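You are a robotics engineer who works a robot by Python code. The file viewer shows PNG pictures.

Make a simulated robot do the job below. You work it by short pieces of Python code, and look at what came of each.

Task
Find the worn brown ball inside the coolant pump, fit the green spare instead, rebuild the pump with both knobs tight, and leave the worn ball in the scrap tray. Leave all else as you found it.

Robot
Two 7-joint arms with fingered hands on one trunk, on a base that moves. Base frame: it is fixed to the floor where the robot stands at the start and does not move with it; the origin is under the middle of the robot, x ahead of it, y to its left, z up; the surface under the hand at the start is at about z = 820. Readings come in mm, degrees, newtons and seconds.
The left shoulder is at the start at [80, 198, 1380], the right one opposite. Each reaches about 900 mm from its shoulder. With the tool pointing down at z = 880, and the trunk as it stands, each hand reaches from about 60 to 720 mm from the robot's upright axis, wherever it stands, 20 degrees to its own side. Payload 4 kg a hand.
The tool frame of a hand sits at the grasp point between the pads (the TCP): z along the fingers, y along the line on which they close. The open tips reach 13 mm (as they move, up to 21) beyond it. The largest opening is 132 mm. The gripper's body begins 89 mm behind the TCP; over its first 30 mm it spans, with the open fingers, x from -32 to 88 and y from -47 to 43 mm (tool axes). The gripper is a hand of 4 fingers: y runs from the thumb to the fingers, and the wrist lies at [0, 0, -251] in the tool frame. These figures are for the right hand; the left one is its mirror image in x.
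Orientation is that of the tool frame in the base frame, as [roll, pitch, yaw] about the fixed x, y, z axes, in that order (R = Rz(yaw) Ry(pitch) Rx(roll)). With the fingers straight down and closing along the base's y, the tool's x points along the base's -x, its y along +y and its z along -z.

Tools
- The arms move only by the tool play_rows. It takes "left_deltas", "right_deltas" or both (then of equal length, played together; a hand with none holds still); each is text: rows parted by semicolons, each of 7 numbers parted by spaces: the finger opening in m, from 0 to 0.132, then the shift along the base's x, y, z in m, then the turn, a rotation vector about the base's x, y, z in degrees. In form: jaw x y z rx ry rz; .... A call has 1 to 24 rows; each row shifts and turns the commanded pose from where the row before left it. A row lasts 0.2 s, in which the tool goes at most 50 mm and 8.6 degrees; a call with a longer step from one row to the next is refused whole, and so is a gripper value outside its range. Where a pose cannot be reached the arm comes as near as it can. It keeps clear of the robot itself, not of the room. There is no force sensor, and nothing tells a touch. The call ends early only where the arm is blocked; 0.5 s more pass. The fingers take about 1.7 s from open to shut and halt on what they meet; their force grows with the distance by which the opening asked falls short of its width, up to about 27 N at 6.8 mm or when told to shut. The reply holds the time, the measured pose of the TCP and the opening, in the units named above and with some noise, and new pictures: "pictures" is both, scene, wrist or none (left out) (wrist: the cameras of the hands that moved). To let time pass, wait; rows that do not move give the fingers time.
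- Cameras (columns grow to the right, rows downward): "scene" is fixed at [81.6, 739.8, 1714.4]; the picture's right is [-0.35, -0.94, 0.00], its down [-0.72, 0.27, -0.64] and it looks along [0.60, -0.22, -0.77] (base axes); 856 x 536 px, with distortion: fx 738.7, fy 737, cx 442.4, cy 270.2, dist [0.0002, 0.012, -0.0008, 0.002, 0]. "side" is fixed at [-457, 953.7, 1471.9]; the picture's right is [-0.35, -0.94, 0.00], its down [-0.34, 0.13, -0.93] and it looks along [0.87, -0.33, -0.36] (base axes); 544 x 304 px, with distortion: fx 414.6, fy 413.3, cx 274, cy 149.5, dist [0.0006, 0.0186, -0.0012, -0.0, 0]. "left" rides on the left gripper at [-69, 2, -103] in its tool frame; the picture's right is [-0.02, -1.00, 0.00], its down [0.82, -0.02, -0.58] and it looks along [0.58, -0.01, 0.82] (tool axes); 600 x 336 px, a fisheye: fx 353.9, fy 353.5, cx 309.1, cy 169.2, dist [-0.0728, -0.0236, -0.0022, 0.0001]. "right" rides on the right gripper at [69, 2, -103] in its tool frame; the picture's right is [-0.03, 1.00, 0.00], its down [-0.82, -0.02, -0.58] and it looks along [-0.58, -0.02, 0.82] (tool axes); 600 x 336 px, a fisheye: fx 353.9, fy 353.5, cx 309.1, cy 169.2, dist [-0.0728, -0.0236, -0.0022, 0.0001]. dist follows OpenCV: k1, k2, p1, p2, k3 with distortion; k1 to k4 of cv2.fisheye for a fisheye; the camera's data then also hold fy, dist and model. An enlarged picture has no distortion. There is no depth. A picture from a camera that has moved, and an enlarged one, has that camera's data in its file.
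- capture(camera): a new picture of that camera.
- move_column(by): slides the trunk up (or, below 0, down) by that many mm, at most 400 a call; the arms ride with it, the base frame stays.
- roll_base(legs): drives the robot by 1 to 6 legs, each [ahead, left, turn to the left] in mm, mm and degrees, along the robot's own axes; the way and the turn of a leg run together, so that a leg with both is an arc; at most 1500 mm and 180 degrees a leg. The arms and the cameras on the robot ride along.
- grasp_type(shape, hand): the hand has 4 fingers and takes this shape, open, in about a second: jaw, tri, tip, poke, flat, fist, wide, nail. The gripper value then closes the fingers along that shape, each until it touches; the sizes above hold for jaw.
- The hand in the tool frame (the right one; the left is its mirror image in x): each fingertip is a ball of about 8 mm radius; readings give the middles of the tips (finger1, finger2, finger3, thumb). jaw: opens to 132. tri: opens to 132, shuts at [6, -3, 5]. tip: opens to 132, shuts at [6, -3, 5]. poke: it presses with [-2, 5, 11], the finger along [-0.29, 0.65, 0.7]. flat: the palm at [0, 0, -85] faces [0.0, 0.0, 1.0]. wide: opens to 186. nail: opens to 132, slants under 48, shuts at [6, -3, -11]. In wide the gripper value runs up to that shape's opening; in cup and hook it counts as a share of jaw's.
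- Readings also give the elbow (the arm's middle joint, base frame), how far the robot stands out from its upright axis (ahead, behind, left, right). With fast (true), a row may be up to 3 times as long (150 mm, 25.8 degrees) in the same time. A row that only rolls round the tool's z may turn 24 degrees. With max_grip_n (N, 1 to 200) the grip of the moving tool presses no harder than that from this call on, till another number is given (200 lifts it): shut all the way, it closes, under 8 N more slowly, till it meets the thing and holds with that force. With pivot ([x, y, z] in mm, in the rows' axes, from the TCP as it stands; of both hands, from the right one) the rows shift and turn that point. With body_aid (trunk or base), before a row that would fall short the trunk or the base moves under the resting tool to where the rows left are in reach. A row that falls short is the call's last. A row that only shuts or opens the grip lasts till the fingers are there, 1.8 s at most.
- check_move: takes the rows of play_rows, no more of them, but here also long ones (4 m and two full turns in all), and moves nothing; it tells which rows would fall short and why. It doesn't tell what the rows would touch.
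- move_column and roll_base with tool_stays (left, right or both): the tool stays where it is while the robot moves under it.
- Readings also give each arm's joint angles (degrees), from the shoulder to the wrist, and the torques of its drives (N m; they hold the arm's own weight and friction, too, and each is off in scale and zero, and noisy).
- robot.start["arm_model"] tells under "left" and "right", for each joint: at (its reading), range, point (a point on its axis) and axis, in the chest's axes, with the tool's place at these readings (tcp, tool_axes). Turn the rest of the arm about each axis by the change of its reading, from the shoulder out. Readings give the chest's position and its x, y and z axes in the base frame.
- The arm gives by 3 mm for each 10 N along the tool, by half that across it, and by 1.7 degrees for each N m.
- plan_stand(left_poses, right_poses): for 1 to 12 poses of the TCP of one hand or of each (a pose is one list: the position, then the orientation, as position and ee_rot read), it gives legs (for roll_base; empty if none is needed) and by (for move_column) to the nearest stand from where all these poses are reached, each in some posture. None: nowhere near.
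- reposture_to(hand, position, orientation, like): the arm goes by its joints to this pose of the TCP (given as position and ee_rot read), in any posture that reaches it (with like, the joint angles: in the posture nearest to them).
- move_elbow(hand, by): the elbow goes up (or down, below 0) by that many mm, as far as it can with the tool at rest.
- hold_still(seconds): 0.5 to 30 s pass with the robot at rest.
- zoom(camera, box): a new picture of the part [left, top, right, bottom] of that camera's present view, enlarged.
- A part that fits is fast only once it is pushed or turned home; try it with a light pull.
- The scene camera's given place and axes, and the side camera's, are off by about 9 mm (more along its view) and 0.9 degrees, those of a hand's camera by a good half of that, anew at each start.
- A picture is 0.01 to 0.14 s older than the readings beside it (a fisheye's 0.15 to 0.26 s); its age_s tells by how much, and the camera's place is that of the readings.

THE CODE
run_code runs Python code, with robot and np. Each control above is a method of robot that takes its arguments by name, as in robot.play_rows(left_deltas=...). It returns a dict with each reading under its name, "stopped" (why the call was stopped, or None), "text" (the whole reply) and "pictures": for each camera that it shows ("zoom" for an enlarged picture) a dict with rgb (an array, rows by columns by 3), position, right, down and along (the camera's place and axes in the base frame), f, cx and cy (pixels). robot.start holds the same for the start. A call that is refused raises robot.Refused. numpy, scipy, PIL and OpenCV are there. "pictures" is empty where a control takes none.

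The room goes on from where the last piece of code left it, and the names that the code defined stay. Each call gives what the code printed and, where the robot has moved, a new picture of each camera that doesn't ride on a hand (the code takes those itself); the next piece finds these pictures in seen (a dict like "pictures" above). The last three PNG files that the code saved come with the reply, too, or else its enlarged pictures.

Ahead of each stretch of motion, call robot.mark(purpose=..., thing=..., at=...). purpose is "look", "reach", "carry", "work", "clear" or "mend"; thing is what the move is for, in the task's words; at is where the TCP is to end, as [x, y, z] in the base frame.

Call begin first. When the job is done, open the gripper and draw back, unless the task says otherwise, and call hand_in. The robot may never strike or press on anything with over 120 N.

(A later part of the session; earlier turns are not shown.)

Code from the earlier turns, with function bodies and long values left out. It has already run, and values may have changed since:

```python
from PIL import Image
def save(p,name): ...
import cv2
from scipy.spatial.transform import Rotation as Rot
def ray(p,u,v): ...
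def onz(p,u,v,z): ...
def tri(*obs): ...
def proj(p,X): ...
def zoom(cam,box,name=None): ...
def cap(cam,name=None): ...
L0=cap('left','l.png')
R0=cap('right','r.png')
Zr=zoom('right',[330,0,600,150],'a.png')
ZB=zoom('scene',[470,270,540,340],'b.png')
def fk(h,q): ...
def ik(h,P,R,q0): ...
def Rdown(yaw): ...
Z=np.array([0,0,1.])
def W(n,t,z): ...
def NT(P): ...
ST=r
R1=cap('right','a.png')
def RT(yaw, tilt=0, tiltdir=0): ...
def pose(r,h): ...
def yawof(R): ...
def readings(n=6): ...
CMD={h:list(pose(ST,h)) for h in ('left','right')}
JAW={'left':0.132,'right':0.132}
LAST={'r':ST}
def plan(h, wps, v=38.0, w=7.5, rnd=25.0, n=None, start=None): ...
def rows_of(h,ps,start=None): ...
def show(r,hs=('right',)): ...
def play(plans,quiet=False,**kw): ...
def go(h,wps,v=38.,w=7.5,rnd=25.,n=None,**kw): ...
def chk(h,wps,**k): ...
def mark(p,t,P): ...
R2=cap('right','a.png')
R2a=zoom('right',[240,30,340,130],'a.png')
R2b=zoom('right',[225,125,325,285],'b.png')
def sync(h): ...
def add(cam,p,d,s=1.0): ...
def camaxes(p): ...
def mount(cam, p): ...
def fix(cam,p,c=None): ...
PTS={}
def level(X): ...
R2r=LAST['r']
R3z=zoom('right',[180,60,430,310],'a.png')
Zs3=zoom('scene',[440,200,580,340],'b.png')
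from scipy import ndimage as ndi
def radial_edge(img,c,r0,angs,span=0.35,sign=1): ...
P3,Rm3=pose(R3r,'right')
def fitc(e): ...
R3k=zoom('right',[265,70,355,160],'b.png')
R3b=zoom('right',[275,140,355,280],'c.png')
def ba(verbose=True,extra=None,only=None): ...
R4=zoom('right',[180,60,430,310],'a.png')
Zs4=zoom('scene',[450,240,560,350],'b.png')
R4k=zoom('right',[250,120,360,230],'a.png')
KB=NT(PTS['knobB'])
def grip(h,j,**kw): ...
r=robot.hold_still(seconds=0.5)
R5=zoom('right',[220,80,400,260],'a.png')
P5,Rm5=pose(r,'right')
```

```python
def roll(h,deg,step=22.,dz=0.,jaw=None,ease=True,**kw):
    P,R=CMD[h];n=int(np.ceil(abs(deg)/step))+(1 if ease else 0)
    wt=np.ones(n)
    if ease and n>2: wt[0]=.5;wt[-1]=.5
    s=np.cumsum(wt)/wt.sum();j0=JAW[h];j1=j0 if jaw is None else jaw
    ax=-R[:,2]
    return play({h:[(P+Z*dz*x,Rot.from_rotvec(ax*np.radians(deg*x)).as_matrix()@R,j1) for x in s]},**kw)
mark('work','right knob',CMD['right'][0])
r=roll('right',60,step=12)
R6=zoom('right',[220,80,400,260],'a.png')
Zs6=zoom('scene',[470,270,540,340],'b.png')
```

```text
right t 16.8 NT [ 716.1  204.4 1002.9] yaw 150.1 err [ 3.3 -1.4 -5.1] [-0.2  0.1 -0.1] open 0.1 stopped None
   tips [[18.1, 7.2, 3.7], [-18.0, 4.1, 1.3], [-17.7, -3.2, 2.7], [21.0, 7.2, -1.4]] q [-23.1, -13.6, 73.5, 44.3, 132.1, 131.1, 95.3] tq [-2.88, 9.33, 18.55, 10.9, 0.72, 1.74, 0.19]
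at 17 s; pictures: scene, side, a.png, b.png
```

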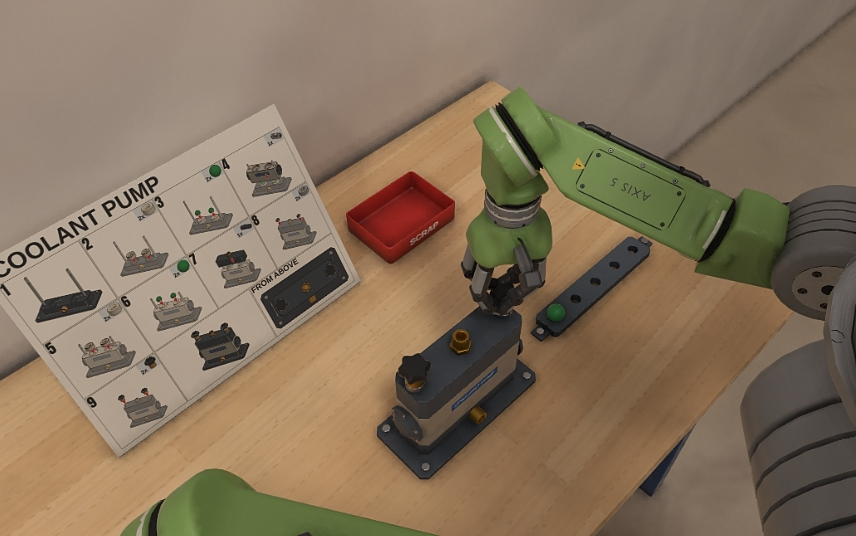

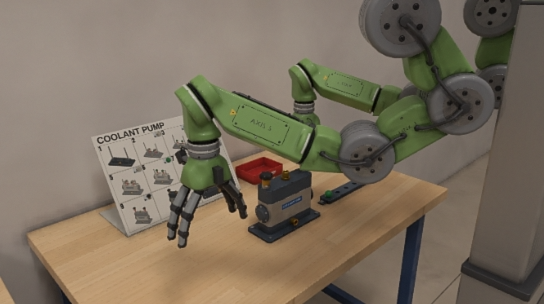

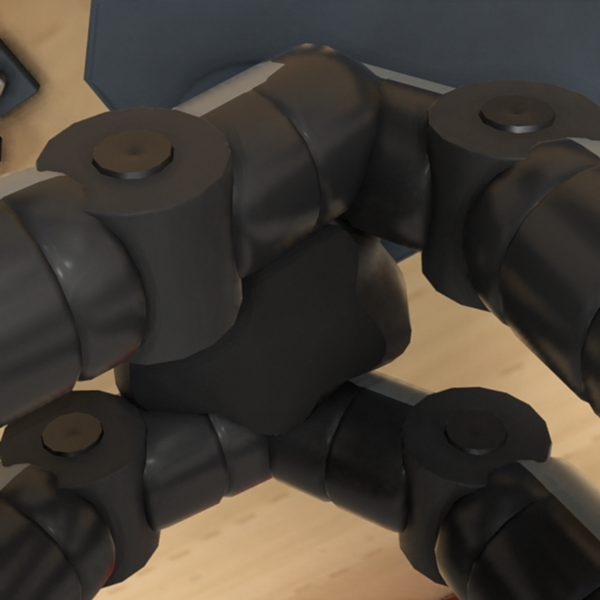

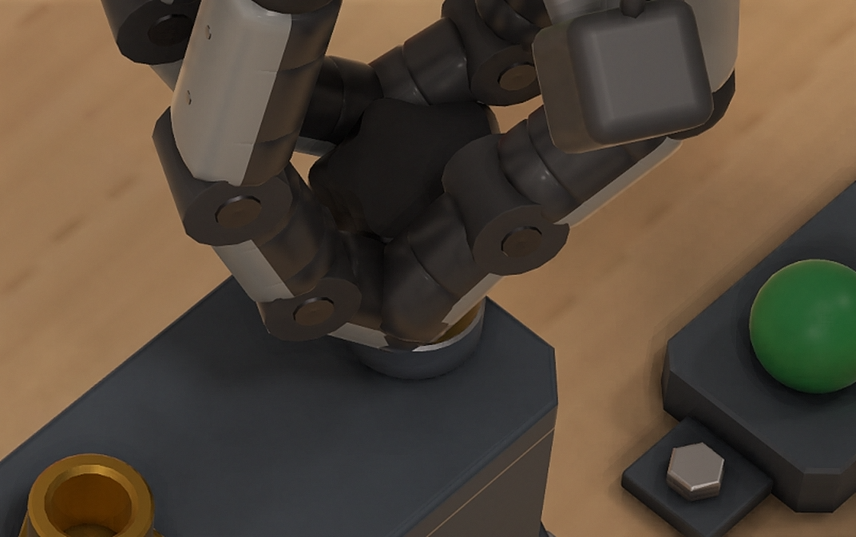

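```python
mark('mend','right knob',CMD['right'][0])
r=grip('right',0.042)
r=robot.hold_still(seconds=0.5);LAST['r']=r;show(r)
R7=zoom('right',[220,80,400,260],'a.png')
Zs7=zoom('scene',[470,270,540,340],'b.png')
print(proj(fix('right',R7),PTS['knobB']))
```

```text
right t 18.8 NT [ 713.6  205.7 1007.2] yaw 150.2 err [ 0.8 -0.2 -0.8] [-0.2 -0.1 -0. ] open 42.0 stopped None
   tips [[17.7, 28.5, 5.2], [-18.4, 28.9, 5.2], [-17.6, -28.2, 6.0], [18.3, -28.5, 5.0]] q [-23.2, -13.6, 73.8, 44.2, 131.8, 131.6, 95.2] tq [-0.56, 8.45, 15.05, 8.76, 0.1, 0.11, 0.24]
right t 19.3 NT [ 712.9  206.7 1006. ] yaw 150.2 err [ 0.1  0.8 -2. ] [-0.2 -0.2 -0. ] open 42.0 stopped None
   tips [[17.7, 28.5, 5.2], [-18.4, 28.9, 5.2], [-17.6, -28.2, 6.0], [18.3, -28.5, 5.0]] q [-23.2, -13.7, 73.9, 44.3, 131.7, 131.6, 95.2] tq [-0.44, 8.9, 14.27, 8.5, 0.13, -0.04, 0.19]
[[285.1 317.6]]
at 19 s; pictures: scene, side, a.png, b.png
```

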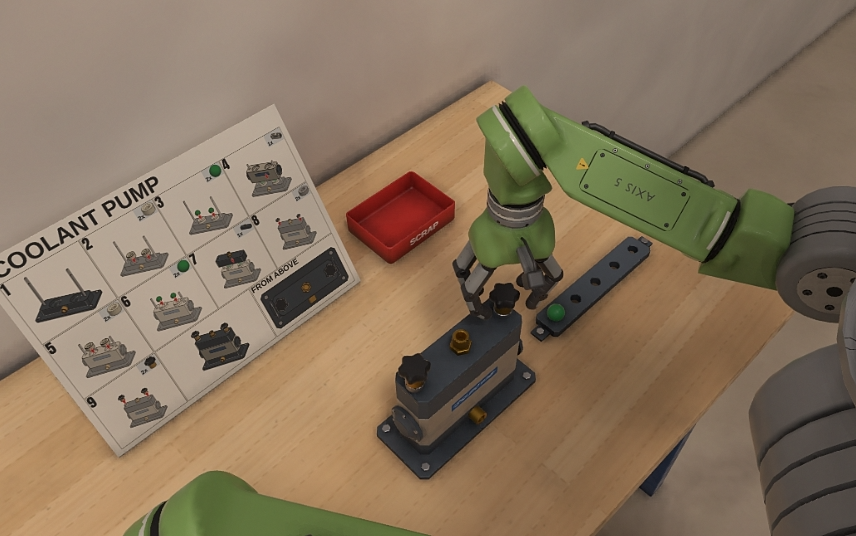

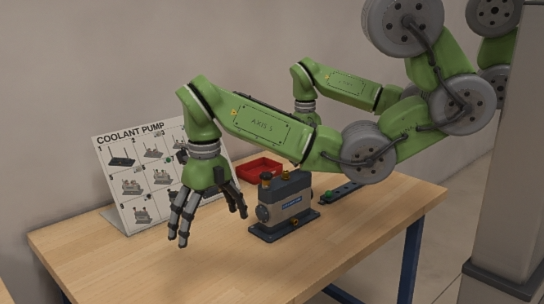

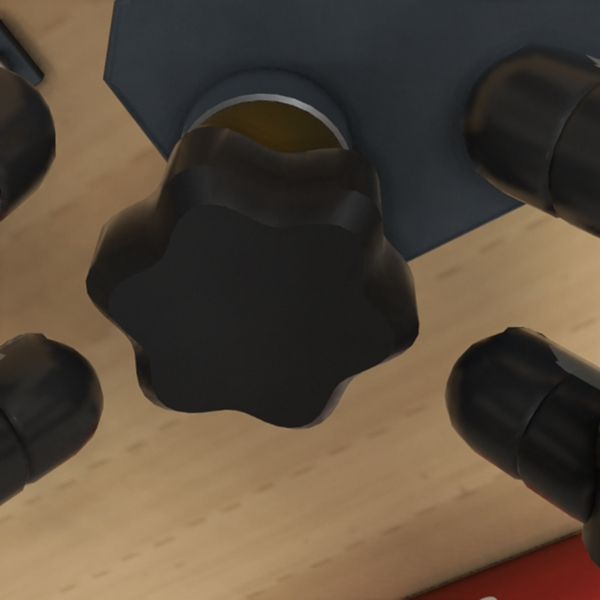

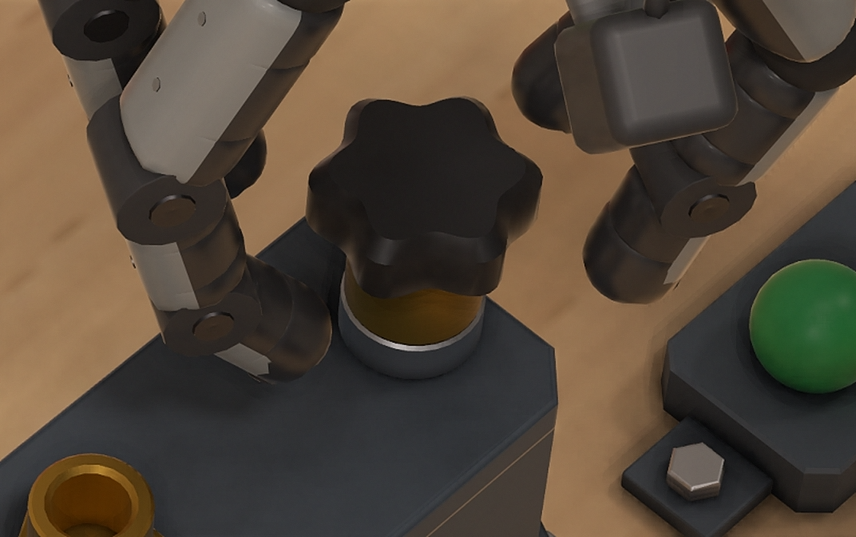

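```python
R7=zoom('right',[220,80,400,260],'a.png');print(R7['age_s'],NT(R7['position']))
print(proj(fix('right',R7),PTS['knobB']))
R7f=cap('right','b.png')
R7g=zoom('right',[130,0,300,130],'c.png')
P=np.array([NT(onz(fix('scene',Zs7),u,v,1010.4)) for u,v in [(370,101),(463,99),(526,165),(481,235),(377,238),(324,172)]]);c=P.mean(0);d=P-c
a=np.degrees(np.arctan2(d[:,1],d[:,0]));print(c,a,np.hypot(d[:,0],d[:,1]),np.degrees(np.angle(np.exp(6j*np.radians(a)).mean()))/6)
print(NT(onz(fix('scene',ZB),425,172,1010.3)))
```

```text
0.238 [ 653.1  241.5 1111. ]
[[285.1 317.6]]
[ 713.1  205.7 1010.4] [ -14.3  -70.9 -132.   167.6  106.    49. ] [15.9 15.9 16.5 15.9 16.3 16. ] -12.42602017127342
[ 712.4  206.1 1010.3]
at 19 s; pictures: a.png, b.png, c.png
```

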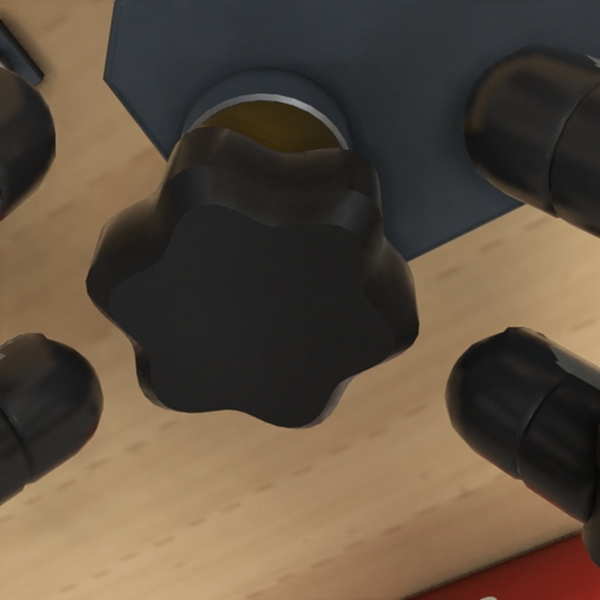

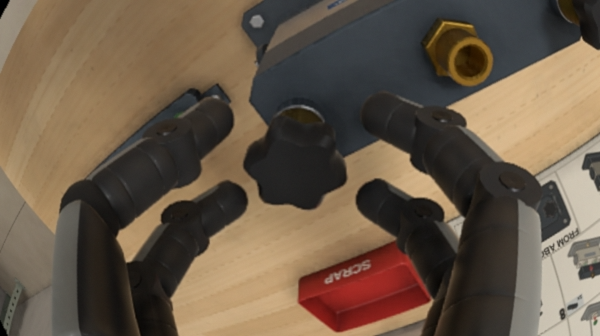

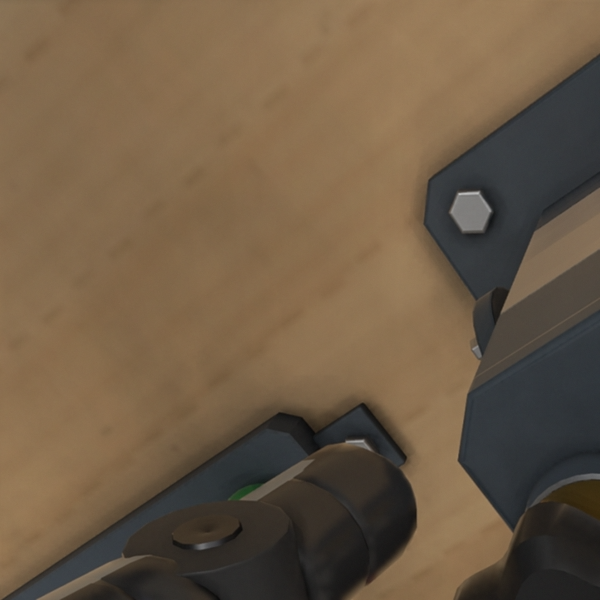

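```python
for i in range(3):
    r=robot.hold_still(seconds=0.5);LAST['r']=r;print(r['time'],NT(r['right_position']),r['right_ee_rot'],r['chest position'],r['right_joint angles'])
R7=zoom('right',[220,80,400,260],'a.png')
print(proj(fix('right',R7),PTS['knobB']))
R7g=zoom('right',[130,0,300,130],'b.png');R7o=zoom('right',[410,10,510,110],'c.png')
print(proj(fix('right',R7g),PTS['b3']),proj(fix('right',R7o),PTS['outlet']))
```

```text
19.8 [ 713.2  206.9 1005.9] [-179.8, 0.2, 173.5] [126.7, 309.6, 1432.3] [-23.2, -13.7, 73.9, 44.2, 131.7, 131.6, 95.2]
20.3 [ 713.3  206.8 1005.8] [-179.8, 0.2, 173.5] [126.8, 309.6, 1432.3] [-23.2, -13.7, 73.9, 44.2, 131.7, 131.6, 95.2]
20.9 [ 713.2  206.8 1005.9] [-179.8, 0.2, 173.5] [126.7, 309.5, 1432.3] [-23.2, -13.7, 73.9, 44.2, 131.7, 131.6, 95.2]
[[282.5 317.4]]
[[476.9 212.1]] [[344.3 343.9]]
at 21 s; pictures: scene, side, a.png, b.png, c.png
```

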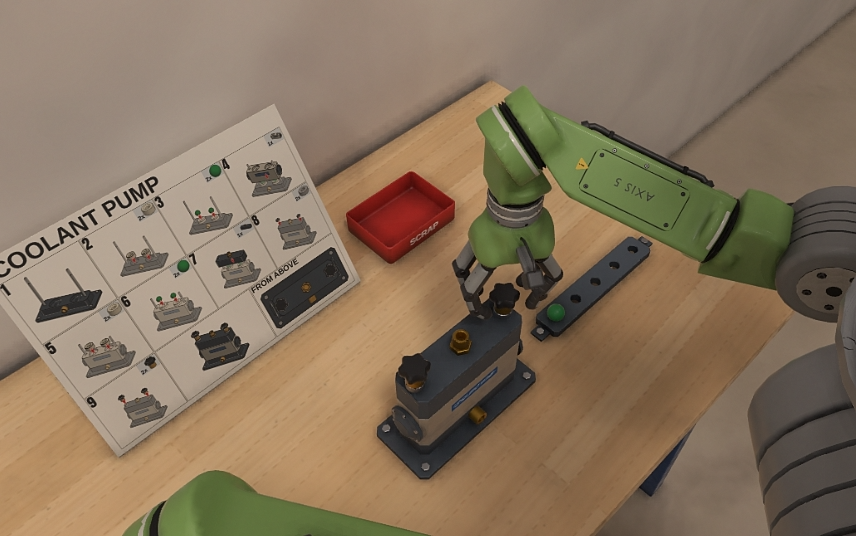

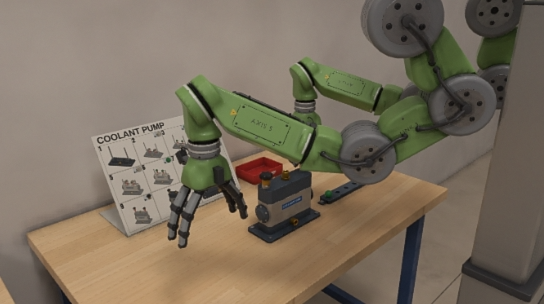

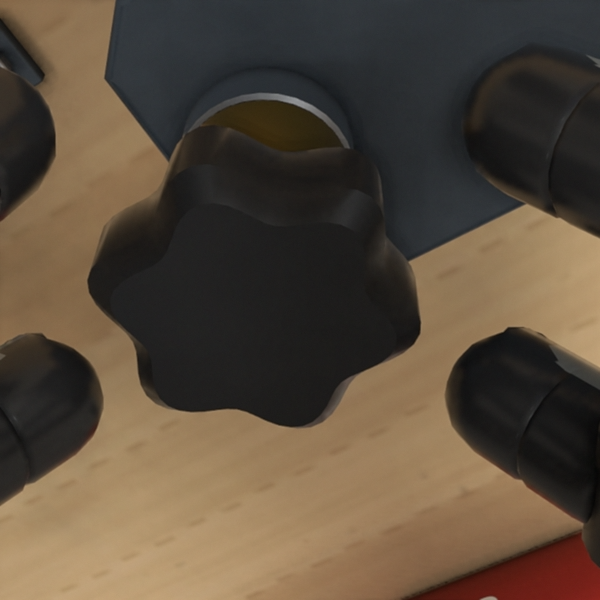

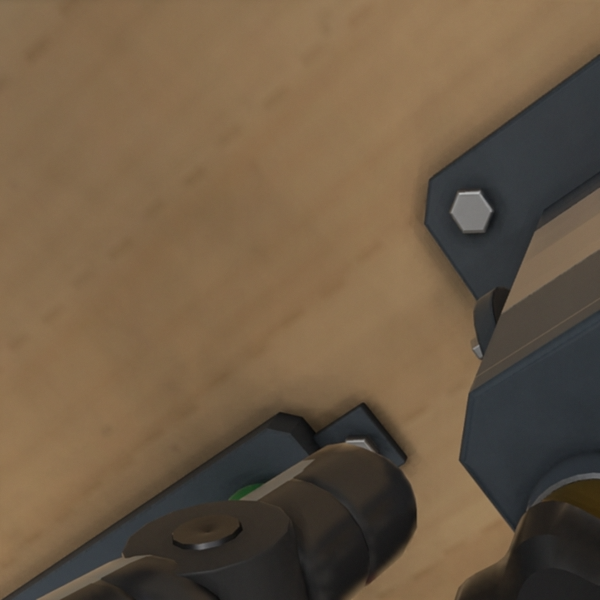

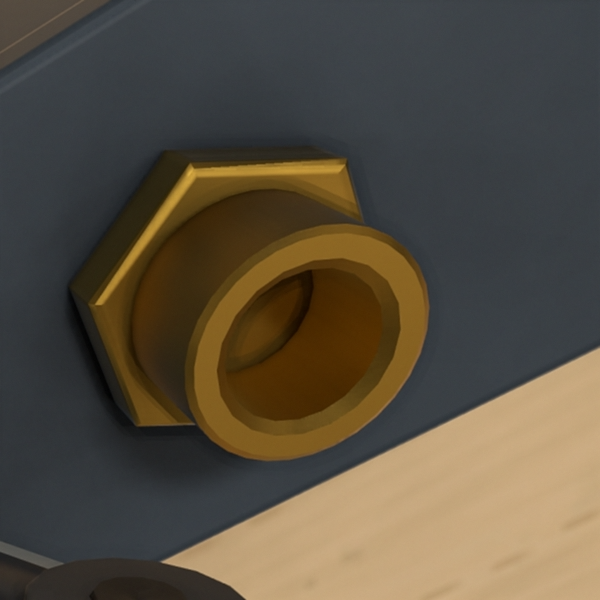

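```python
Zs7=zoom('scene',[470,270,540,340])
P7,Rm7=pose(LAST['r'],'right');tp=np.array(LAST['r']['right_fingertips'])
im=Zs7['rgb'].copy()
for t in np.array([[18,28.7,5],[-18,28.7,5],[-18,-28.7,5],[18,-28.7,5]]):
    X=P7+Rm7@t;c=proj(fix('scene',Zs7),X)[0];rad=8*Zs7['f']/((X-Zs7['position'])@Zs7['along'])
    print(t,c,rad);cv2.circle(im,(int(c[0]*16),int(c[1]*16)),int(rad*16),(0,255,0),1,cv2.LINE_AA,4)
Image.fromarray(im).save('a.png')
im=Zs4['rgb'].copy()
P4=W(714.5,205.6,1010);Rm4=RT(90.2)
for t in np.array([[18,31,5],[-18,31,5],[-18,-31,5],[18,-31,5]]):
    X=P4+Rm4@t;c=proj(fix('scene',Zs4),X)[0];rad=8*Zs4['f']/((X-Zs4['position'])@Zs4['along'])
    cv2.circle(im,(int(c[0]*16),int(c[1]*16)),int(rad*16),(0,255,0),1,cv2.LINE_AA,4)
Image.fromarray(im).save('b.png')
```

```text
[18.  28.7  5. ] [275.  330.9] 50.91797707534094
[-18.   28.7   5. ] [212.1 157.7] 49.67816111980633
[-18.  -28.7   5. ] [548.4  89.5] 49.20285039345625
[ 18.  -28.7   5. ] [619.  259.2] 50.41876488221954
at 21 s; pictures: a.png, b.png
```

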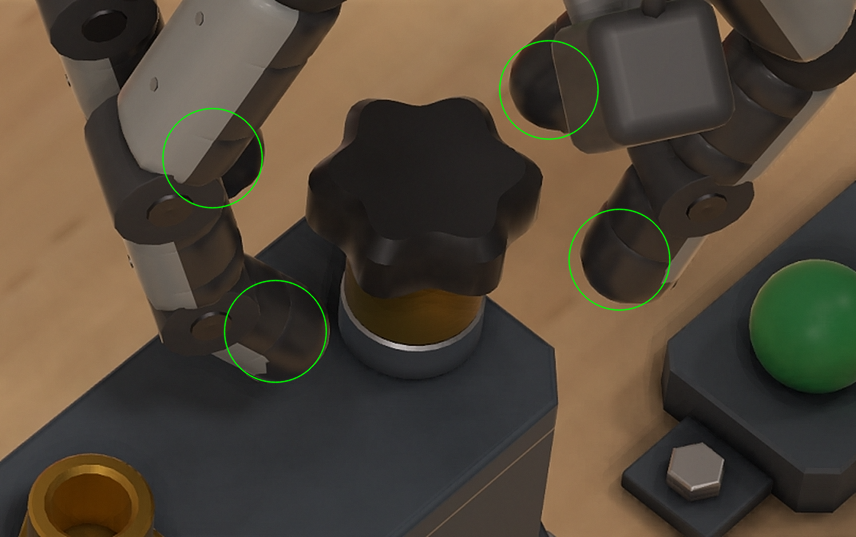

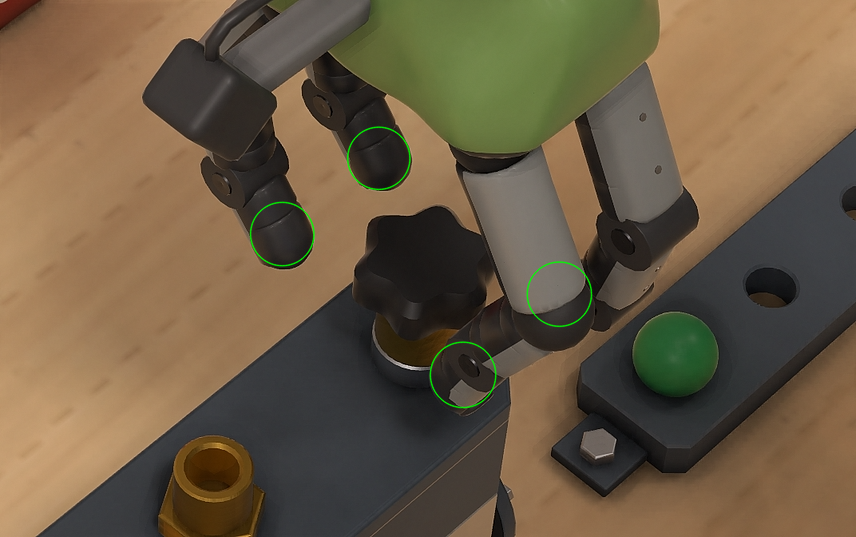

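```python
np.set_printoptions(precision=2)
for nm,p,(P,R) in [('R0',R0,pose(robot.start,'right')),('R1',R1,pose(ST,'right')),('R2',R2,pose(R2r,'right')),('R3z',R3z,(P3,Rm3)),('R5',R5,(P5,Rm5)),('R7',R7,(P7,Rm7))]:
    print(nm,R.T@(p['position']-P),np.degrees(Rot.from_matrix(R.T@camaxes(p)).as_rotvec()))
for t in np.array([[18,29,5],[-18,29,5],[-18,-29,5],[18,-29,5]]):
    print(t,proj(fix('right',R7),P7+Rm7@t))
E=[radial_edge(R7['rgb'],(540,122),75,np.arange(130,235,8)),radial_edge(R7['rgb'],(508,393),61,np.arange(135,250,8)),radial_edge(R7['rgb'],(42,397),61,np.arange(-65,50,8)),radial_edge(R7['rgb'],(-20,140),75,np.arange(-50,55,8))]
for e in E: print(fitc(e))
np.set_printoptions(precision=1)
```

```text
R0 [  69.31    3.18 -104.5 ] [-27.36 -28.    88.3 ]
R1 [  69.64    1.81 -103.78] [-27.44 -28.07  88.4 ]
R2 [  70.17    1.34 -102.62] [-27.36 -28.12  88.25]
R3z [  68.43    3.19 -102.88] [-27.43 -28.1   88.26]
R5 [  68.89    1.54 -103.03] [-27.47 -28.02  88.38]
R7 [  68.84    0.2  -105.24] [-27.44 -27.97  88.32]
[18 29  5] [[558.82 122.83]]
[-18  29   5] [[527.65 383.14]]
[-18 -29   5] [[ 67.   391.65]]
[ 18 -29   5] [[ 18.05 135.28]]
(array([533.91, 121.8 ,  71.36]), np.float64(5.120426007487988))
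(array([506.97, 395.71,  61.84]), np.float64(0.4335423184568976))
(array([ 40.79, 400.92,  61.63]), np.float64(0.22361064438154798))
(array([-22.  , 138.44,  77.09]), np.float64(4.400169390483564))
at 21 s; pictures: none, as the robot has not moved
```

```python
MNT={'right':(np.array([69.,2,-103]),Rot.from_rotvec(np.radians([-27.42,-28.04,88.32])).as_matrix())}
Pl,Rl=pose(robot.start,'left');print(Rl.T@(L0['position']-Pl),np.degrees(Rot.from_matrix(Rl.T@camaxes(L0)).as_rotvec()))
def orth(A): u,s,vt=np.linalg.svd(A);return u@vt
MNT['left']=(np.array([-69.,2,-103]),orth(Rl.T@camaxes(L0)))
def tcp_of(h,p):
    R=orth(camaxes(p))@MNT[h][1].T;return p['position']-R@MNT[h][0],R
def with_pose(h,p,P,R):
    q=dict(p);A=R@MNT[h][1];q['position']=P+R@MNT[h][0];q['right'],q['down'],q['along']=A.T.copy();return q
def avgpose(ps,w=None):
    w=np.ones(len(ps)) if w is None else np.array(w,float);w=w/w.sum()
    return sum(a*p[0] for a,p in zip(w,ps)),orth(sum(a*p[1] for a,p in zip(w,ps)))
views={'0':([R0,Zr],pose(robot.start,'right'),None),
 '2':([R2,R2a,R2b],pose(R2r,'right'),W(722.4+.7,284.7+2.3,1115.5+1.4)),
 '3':([R3z,R3k,R3b],(P3,Rm3),W(709.9+1.8,207.2-.4,1047.4+2)),
 '4':([R4k,R4],(W(714.4,205.6,1010),Rot.from_rotvec(np.radians([.1,.1,-.1])).as_matrix()@RT(90.2)),W(714.4,205.6,1010)),
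 '7':([R7,R7g,R7o],(P7,Rm7),CMD['right'][0])}
for k,(ps,rd,c) in views.items():
    t=tcp_of('right',ps[0])
    if c is not None: print(k,'read-cmd',NT(rd[0]-c),'pic-cmd',NT(t[0]-c))
OFF={'right':W(0,-0.3,-1.2),'left':np.zeros(3)}
VP={}
for k,(ps,rd,c) in views.items():
    t=tcp_of('right',ps[0]);P,R=avgpose([rd,t])
    if c is not None: P=(2*P+2*(c+OFF['right']))/4
    VP[k]=(P,R)
    for p in ps: p.update(with_pose('right',p,P,R))
def toolview(h,p): return with_pose(h,p,np.zeros(3),np.eye(3))
KOBS=[]
for t,c in zip([[18,36,5],[-18,36,5],[-18,-36,5],[18,-36,5]],[(514,141.9),(487.1,323.2),(104,328.8),(60.4,152.8)]):
    KOBS.append(('right',toolview('right',R3z),np.array(t,float),*c,2.0))
for t,c in zip([[-18,29,5],[-18,-29,5]],[(507,395.7),(40.8,400.9)]):
    KOBS.append(('right',toolview('right',R7),np.array(t,float),*c,4.0))
for t,c in zip([[18,36,5],[-18,36,5]],[(292.6,263.5),(372.8,201.7)]):
    KOBS.append(('scene',Zs3,VP['3'][0]+VP['3'][1]@np.array(t,float),*c,2.5))
for t,c in zip([[18,31,5],[-18,31,5]],[(281.5,236.5),(380,159.5)]):
    KOBS.append(('scene',Zs4,VP['4'][0]+VP['4'][1]@np.array(t,float),*c,3))
for t,c in zip([[18,29,5],[-18,-29,5],[18,-29,5]],[(277,329),(560,82),(632,252)]):
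    KOBS.append(('scene',Zs7,VP['7'][0]+VP['7'][1]@np.array(t,float),*c,5))
add('right',R7g,{'b3':(472,212)},1.5);add('right',R7o,{'outlet':(308,345)},3);add('right',R7,{'knobB':(258,315)},4)
ba(extra=level)
```

```text
[ -70.     2.1 -103.6] [-27.5  28.  -88.1]
2 read-cmd [-0.7 -2.3 -1.4] pic-cmd [-1.7 -1.3 -1.8]
3 read-cmd [-1.8  0.4 -2. ] pic-cmd [-0.7 -0.3 -2.1]
4 read-cmd [0. 0. 0.] pic-cmd [0.1 0.4 0.8]
7 read-cmd [ 0.4  0.9 -2.1] pic-cmd [-0.4 -0.6  0.1]
cost 24.9 n 52
scene [-2.23, -3.49, -10.32, 0.17, 0.26, 0.09] [2.36, 2.95, 3.29, 0.19, 0.15, 0.17]
side [-1.0, 2.0, 3.11, 0.19, 0.29, 0.38] [4.03, 4.6, 5.74, 0.22, 0.2, 0.22]
right [4.56, -3.32, 0.38, 0.13, -0.64, -0.19] [0.37, 0.34, 0.52, 0.13, 0.13, 0.13]
left [-0.0, 0.0, 0.0, 0.0, 0.0, 0.0] [3.0, 3.0, 4.0, 0.4, 0.4, 0.4]
b1 [752.4 377.9 833.7] [1.1 1.  1.2]
b2 [676.1 377.9 833.7] [1.  0.9 1.2]
b3 [676.6 182.3 833.7] [0.6 0.7 1.1]
ball [714.5  76.2 845.5] [0.6 0.7 1.1]
h1 [714.6  27.9 834.2] [0.6 0.7 1.1]
h2 [714.7 -20.2 834.3] [0.7 0.8 1.1]
h3 [714.7 -68.4 834.2] [0.7 0.9 1.1]
h4 [ 715.  -116.4  834.2] [0.8 1.  1.1]
inlet [671.9 279.  840. ] [1.3 0.9 2. ]
knobA [ 713.3  356.3 1008.3] [0.6 0.6 0.7]
knobB [ 714.   204.3 1008.2] [0.3 0.4 0.7]
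outlet [713.7 280.3 990.9] [0.4 0.3 0.7]
rb [714.7 109.1 830.3] [0.7 0.7 1.1]
rb2 [ 715.2 -149.2  830.2] [1.  1.1 1.2]
at 21 s; pictures: none, as the robot has not moved
```

```python
KB=NT(PTS['knobB']);KA=NT(PTS['knobA'])
LOG=[]
def est(h,log=True):
    r=LAST['r'];p=cap(h);t=tcp_of(h,p);rd=pose(r,h)
    if log: LOG.append((h,CMD[h][0].copy(),CMD[h][1].copy(),rd,t))
    return avgpose([rd,t])
def hz(h,box,name=None):
    # hand zoom with the averaged pose and the mount correction
    p=zoom(h,box,name);P,R=avgpose([pose(LAST['r'],h),tcp_of(h,p)]);return with_pose(h,p,P,R)
def wait(s=0.5):
    r=robot.hold_still(seconds=s);LAST['r']=r;return r
mark('reach','right knob',W(KB[0],KB[1],1007))
r=go('right',[(W(KB[0],KB[1],1007)-OFF['right'],RT(137.6),0.034)],n=2)
r=grip('right',0.018)
r=wait();show(r)
R8=hz('right',[220,80,400,260],'a.png')
Zs8=zoom('scene',[470,270,540,340],'b.png')
```

```text
right t 21.7 NT [ 714.5  203.8 1007.1] yaw 137.2 err [ 0.4 -0.8 -1.1] [ 0.2 -0.1 -0.4] open 27.8 stopped None
   tips [[17.5, 16.9, 2.5], [-18.0, 16.1, 3.9], [-17.6, -15.7, 2.7], [17.5, -20.1, 3.9]] q [-22.9, -13.6, 73.3, 45.0, 131.8, 131.8, 107.8] tq [-1.27, 7.97, 14.59, 8.89, 0.16, 0.18, 0.2]
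right t 23.0 NT [ 714.7  203.9 1009.3] yaw 137.3 err [ 0.7 -0.7  1.1] [ 0.1 -0.3 -0.3] open 15.2 stopped None
   tips [[17.5, 13.4, 4.2], [-18.3, 9.4, 3.5], [-17.6, -11.9, 4.1], [18.9, -10.7, 3.1]] q [-22.9, -13.5, 73.4, 44.9, 131.6, 131.8, 107.6] tq [-1.89, 7.02, 12.64, 7.8, 0.74, 0.61, 0.37]
right t 23.5 NT [ 713.5  204.1 1007.3] yaw 137.2 err [-0.5 -0.5 -0.9] [ 0.1 -0.3 -0.4] open 11.3 stopped None
   tips [[18.3, 12.2, 4.4], [-17.9, 11.2, 3.7], [-17.6, -11.9, 4.1], [19.4, -13.0, 5.1]] q [-22.9, -13.5, 73.4, 44.9, 131.7, 131.8, 107.6] tq [-1.4, 8.34, 13.8, 7.94, 0.59, 0.4, 0.26]
at 23 s; pictures: scene, side, a.png, b.png
```

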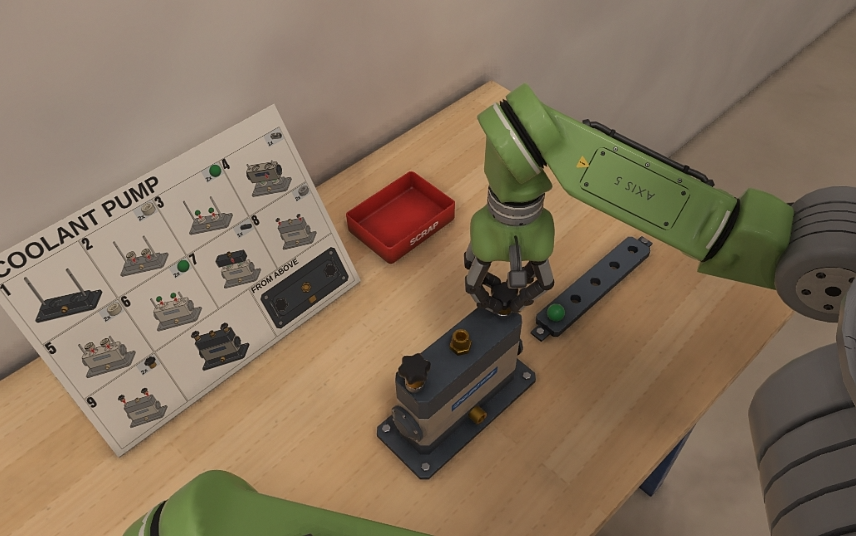

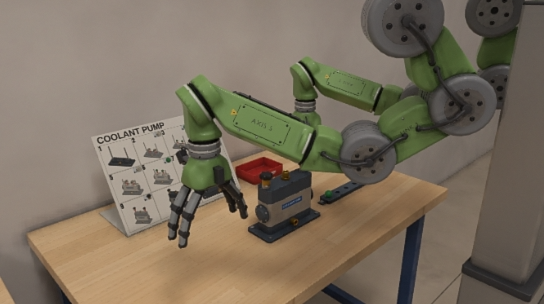

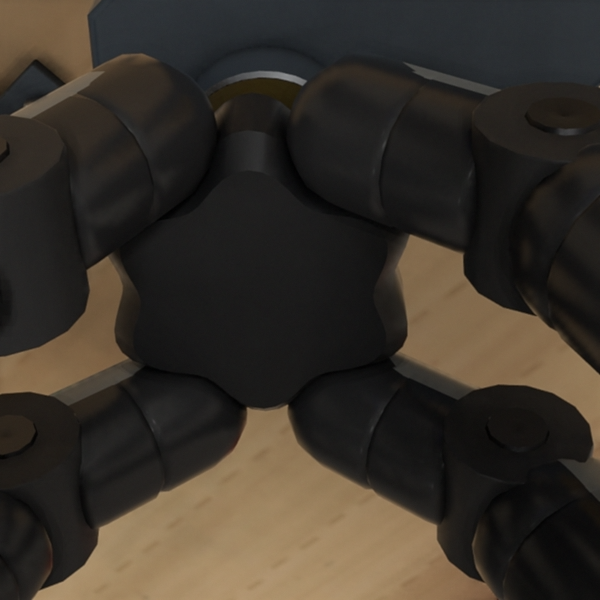

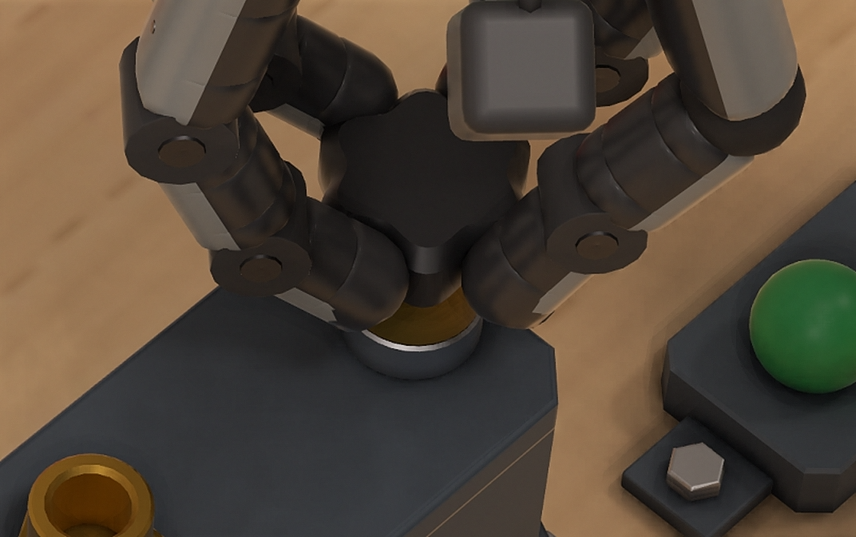

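```python
mark('work','right knob',CMD['right'][0])
r=roll('right',265)
print(r['text'].split('right_elbow')[1][:200])
R9=hz('right',[220,80,400,260],'a.png')
Zs9=zoom('scene',[470,270,540,340],'b.png')
```

```text
STOPPED stopped in row 14 (left hand): the arm was blocked (arm near the robot's body); the commanded pose is now the measured one
time: 27.0
left_position: [265.5, 818.2, 1038.1]
left_ee_rot: [180.0, -0.2, -156.5]
left_opening: 131.8
left_shape: jaw
left_fingertips: [[-17.2, 74.3, 4.9], [18.0, 73.9, 4.6], [18.0, -73.8, 5.6], [-17.7, -74.0, 5.1]]
left_joint angles: [40.5, -41.1, 87.4, 66.9, 61.0, -149.1, 110.5]
left_joint torques: [0.2, 5.42, 11.49, 5.7, 0.04, -0.06, -0.03]
left_elbow: [134.5, 551.6, 1203.2]
right_position: [574.6, 469.2, 1005.8]
right_ee_rot: [179.9, 0.3, 62.4]
right_opening: 14.7
right_shape: jaw
right_fingertips: [[18.2, 14.7, 4.1], [-18.0, 14.6, 4.9], [-17.2, -14.9, 5.0], [18.0, -15.5, 5.0]]
right_joint angles: [-22.9, -16.7, 89.2, 26.9, 136.7, 123.8, -149.2]
right_joint torques: [-1.0, 8.51, 14.9, 9.3, 0.18, -0.04, 0.29]
right_elbow: [362.5, 244.2, 1243.8]
right joints allow a turn about the tool's z of: [350.0, -20.0]
trunk travel left (down, up): [-828.0, 12.0]
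robot x, y, heading: [130.2, 306.0, 24.0]
stands out: [559.0, 275.0, 497.0, 286.0]
chest position: [126.8, 308.8, 1421.0]
chest axes: [[0.9166, 0.3999, -0.0015], [-0.3999, 0.9166, -0.0008], [0.0011, 0.0013, 1.0]]
stopped in row 14 (left hand): the arm was blocked (arm near the robot's body); the commanded pose is now the measured one
right t 27.0 NT [ 713.3  203.7 1005.8] yaw 39.1 err [-0.7 -1.  -2.4] [-0.3  0.  -3.5] open 14.7 stopped stopped in row 14 (left hand): the arm was blocked (arm near the robot's body); the commanded pose is now the measured one
   tips [[18.2, 14.7, 4.1], [-18.0, 14.6, 4.9], [-17.2, -14.9, 5.0], [18.0, -15.5, 5.0]] q [-22.9, -16.7, 89.2, 26.9, 136.7, 123.8, -149.2] tq [-1.0, 8.51, 14.9, 9.3, 0.18, -0.04, 0.29]
: [362.5, 244.2, 1243.8]
right joints allow a turn about the tool's z of: [350.0, -20.0]
trunk travel left (down, up): [-828.0, 12.0]
robot x, y, heading: [130.2, 306.0, 24.0]
stands out: [559.0, 275.
at 27 s; pictures: scene, side, a.png, b.png
```

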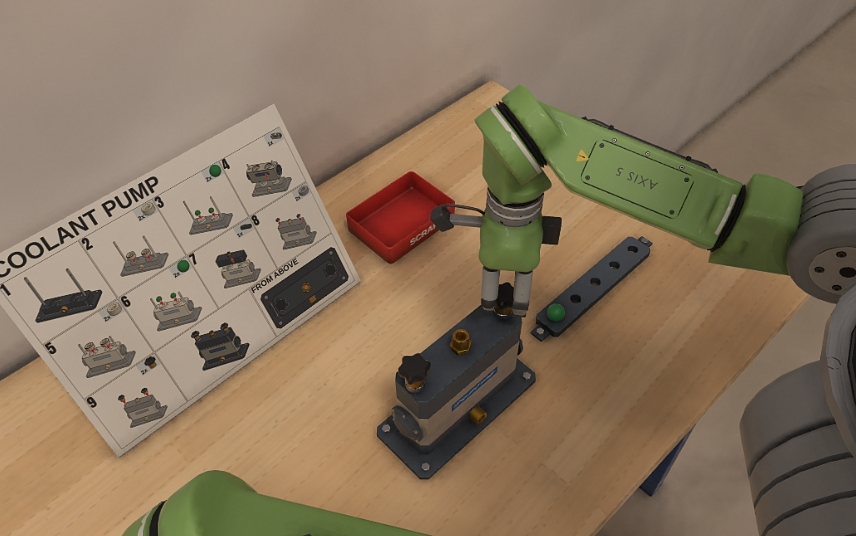

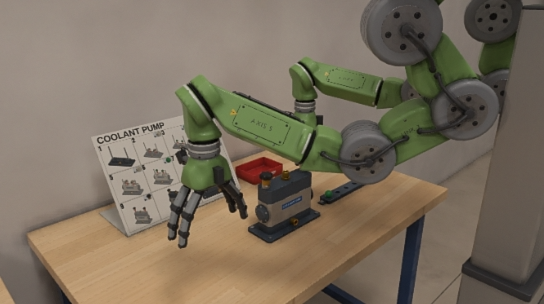

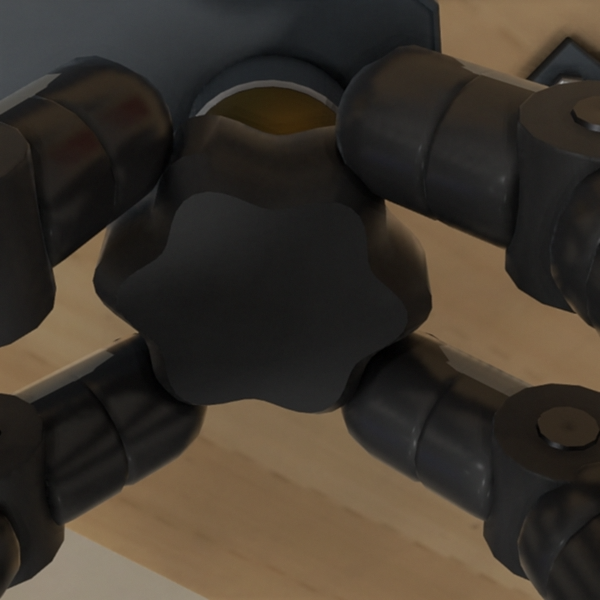

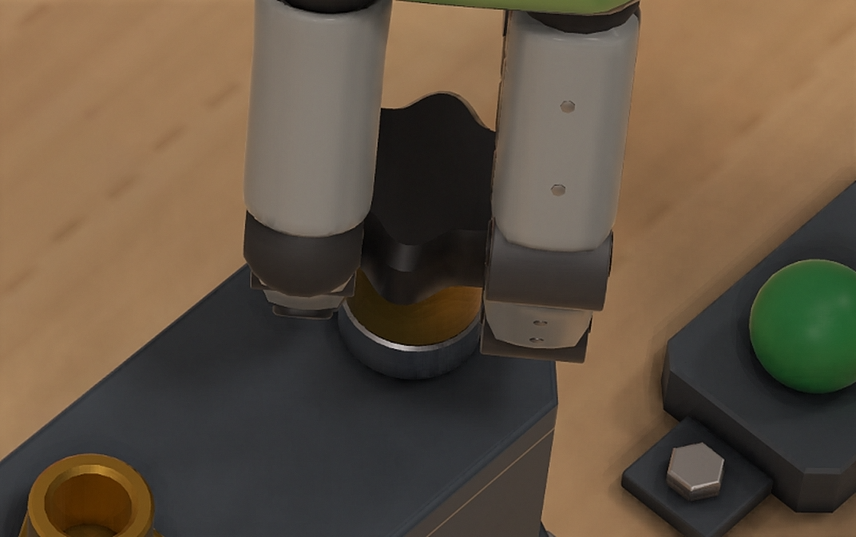

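```python
Zs9=zoom('scene',[470,270,540,340])
def crop(p,b,s=3): return cv2.resize(p['rgb'][b[1]:b[3],b[0]:b[2]],None,fx=s,fy=s,interpolation=cv2.INTER_CUBIC)
b=(350,80,500,390)
im=np.hstack([crop(p,b,2) for p in (ZB,Zs7,Zs8,Zs9)]);im=np.clip((im/255.)**0.6*255,0,255).astype(np.uint8)
Image.fromarray(im).save('a.png')
for p in (ZB,Zs7,Zs8,Zs9):
    g=p['rgb'].astype(float).sum(2)
    print([round(float(80+np.argmin(np.gradient(ndi.gaussian_filter1d(g[80:130,x],1)))),1) for x in range(390,490,10)])
show(wait())
```

```text
[108.0, 108.0, 105.0, 99.0, 93.0, 91.0, 91.0, 95.0, 104.0, 118.0]
[100.0, 102.0, 104.0, 105.0, 103.0, 100.0, 98.0, 97.0, 100.0, 101.0]
[82.0, 97.0, 94.0, 91.0, 89.0, 88.0, 127.0, 110.0, 108.0, 119.0]
[108.0, 108.0, 105.0, 99.0, 95.0, 93.0, 94.0, 100.0, 104.0, 124.0]
right t 27.5 NT [ 713.3  203.7 1005.5] yaw 39.1 err [-0.7 -1.  -2.7] [-0.3  0.  -3.5] open 17.0 stopped None
   tips [[18.7, 13.7, 4.9], [-18.0, 14.6, 5.7], [-17.9, -14.8, 3.7], [18.0, -14.5, 4.2]] q [-22.9, -16.7, 89.2, 26.9, 136.7, 123.7, -149.1] tq [-0.86, 8.16, 15.24, 9.22, 0.24, 0.01, 0.27]
at 28 s; pictures: scene, side, a.png
```

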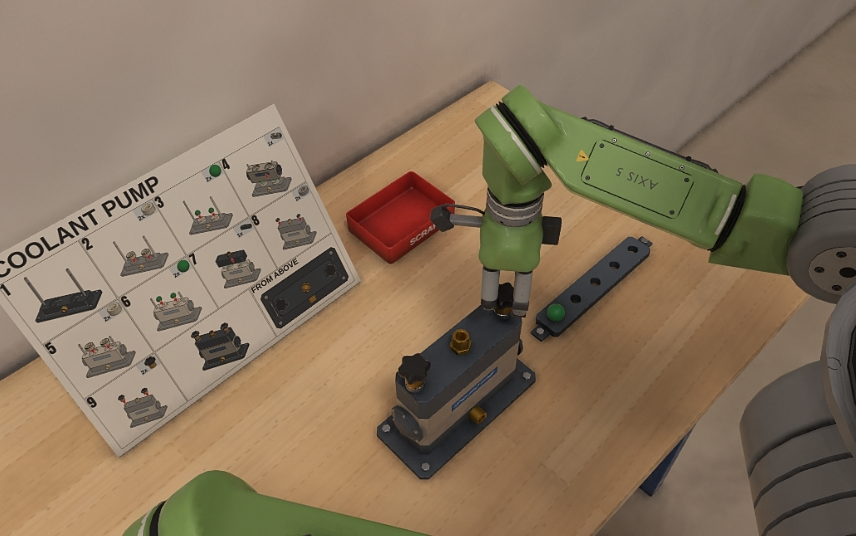

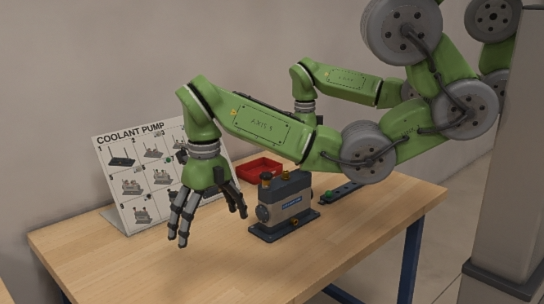

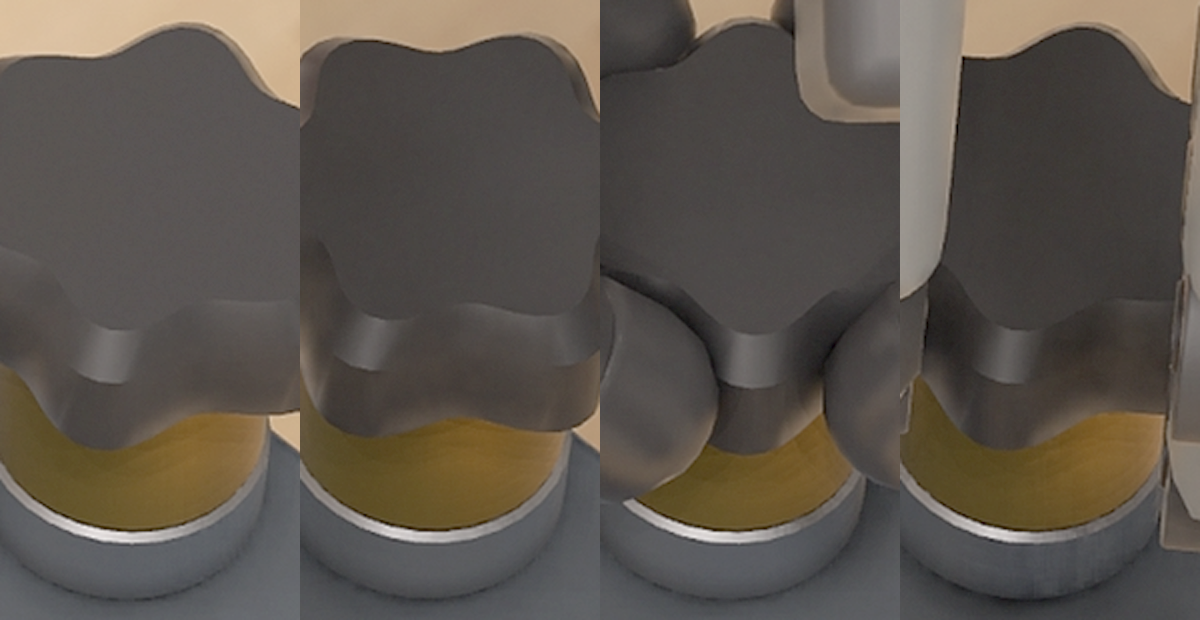

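```python
for h in ('left','right'):
    CMD[h]=list(est(h,log=False));OFF[h]=np.zeros(3);print(h,NT(CMD[h][0]),yawof(CMD[h][1]))
chk('left',[(W(730,620,1070),RT(100),0.1)])
mark('reach','pump cover',W(730,620,1070))
r=go('left',[(W(730,620,1070),RT(100),0.1)])
show(r);print(r['chest position'],r['left_elbow'])
Zd9=zoom('side',[262,160,322,205],'a.png')
R9=hz('right',[220,80,400,260],'b.png')
```

```text
left [ 567.7  646.1 1038.6] 180.31599238450968
right [ 713.   203.6 1006.4] 39.08322463703702
every row is in reach
left fingertips at the last pose, as now bent (base frame): [[495.0, 884.0, 1067.0], [475.0, 914.0, 1066.0], [352.0, 833.0, 1066.0], [371.0, 802.0, 1066.0]]
left t 31.2 NT [ 728.8  618.1 1069.8] yaw 100.0 err [-1.2 -1.9 -0.2] [-0.4 -0.1 -0. ] open 98.7 stopped None
   tips [[-17.8, 57.4, 4.3], [18.9, 57.6, 5.5], [18.3, -58.6, 4.8], [-17.9, -58.2, 6.0]] q [24.6, -4.0, 72.4, 44.5, 61.1, -148.6, 46.0] tq [-0.23, 12.62, 12.61, 5.64, -0.05, -0.03, -0.03]
right t 31.2 NT [ 713.2  203.8 1005.9] yaw 39.1 err [ 0.1  0.2 -0.5] [0. 0. 0.] open 11.5 stopped None
   tips [[18.3, 13.6, 6.5], [-18.1, 13.7, 5.9], [-18.4, -14.0, 5.8], [18.0, -15.0, 6.2]] q [-23.0, -16.8, 87.7, 27.3, 137.9, 121.7, -147.9] tq [-0.8, 7.95, 14.43, 8.8, 0.13, -0.03, 0.28]
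[127.2, 308.7, 1433.8] [224.0, 635.9, 1236.7]
at 31 s; pictures: scene, side, a.png, b.png
```

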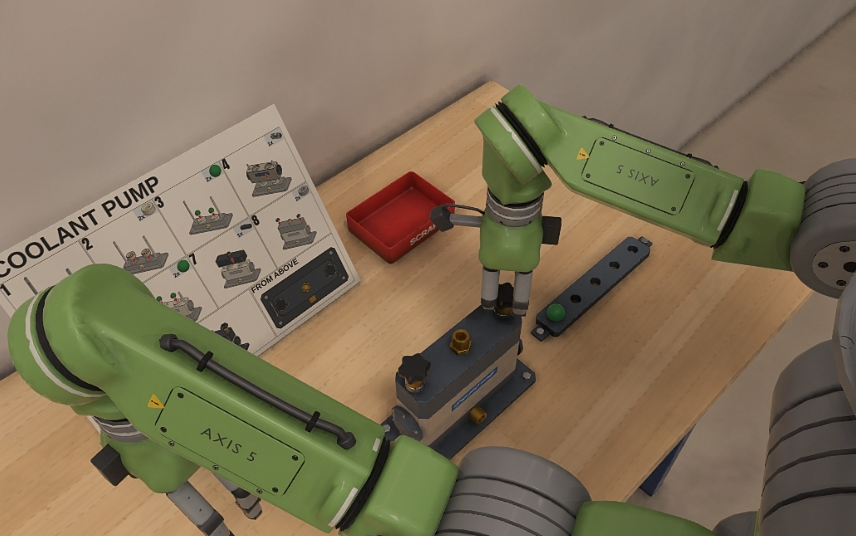

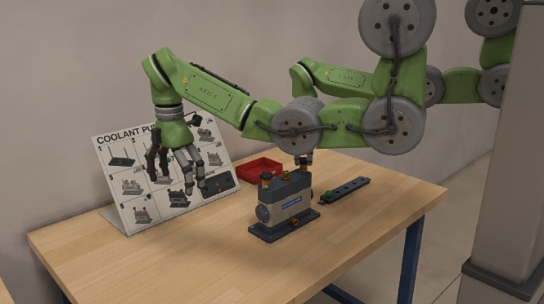

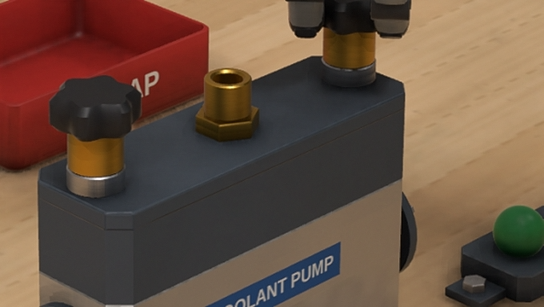

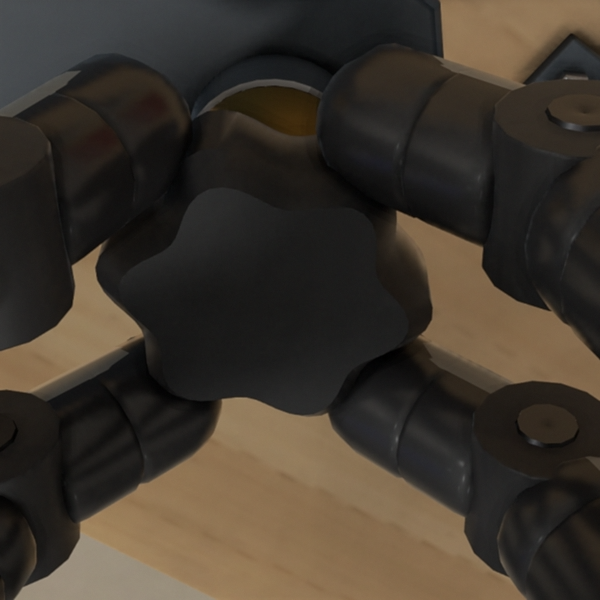

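```python
mark('work','right knob',CMD['right'][0])
r=grip('right',0.0,max_grip_n=9)
show(wait())
R10=hz('right',[220,80,400,260],'a.png')
Zs10=zoom('scene',[470,270,540,340],'b.png')
Zd10=zoom('side',[290,145,322,185],'c.png')
```

```text
right t 32.1 NT [ 713.9  203.9 1007.5] yaw 39.2 err [0.8 0.2 1.1] [-0.1  0.1  0.1] open 10.3 stopped None
   tips [[18.3, 13.6, 6.5], [-17.8, 11.7, 4.9], [-18.8, -12.7, 4.8], [19.2, -10.2, 3.8]] q [-22.9, -16.7, 87.8, 27.0, 137.7, 122.1, -148.2] tq [-0.67, 11.67, 18.03, 11.16, 0.2, -0.32, 0.26]
right t 32.6 NT [ 713.9  203.7 1007.7] yaw 39.2 err [0.9 0.1 1.3] [-0.2  0.   0.1] open 9.0 stopped None
   tips [[17.8, 13.0, 5.2], [-17.8, 11.7, 4.9], [-18.8, -12.7, 4.8], [19.0, -10.7, 3.0]] q [-23.0, -16.6, 87.8, 27.0, 137.6, 122.1, -148.1] tq [-0.99, 10.45, 18.81, 11.83, 0.21, -0.34, 0.34]
at 33 s; pictures: scene, side, a.png, b.png, c.png
```

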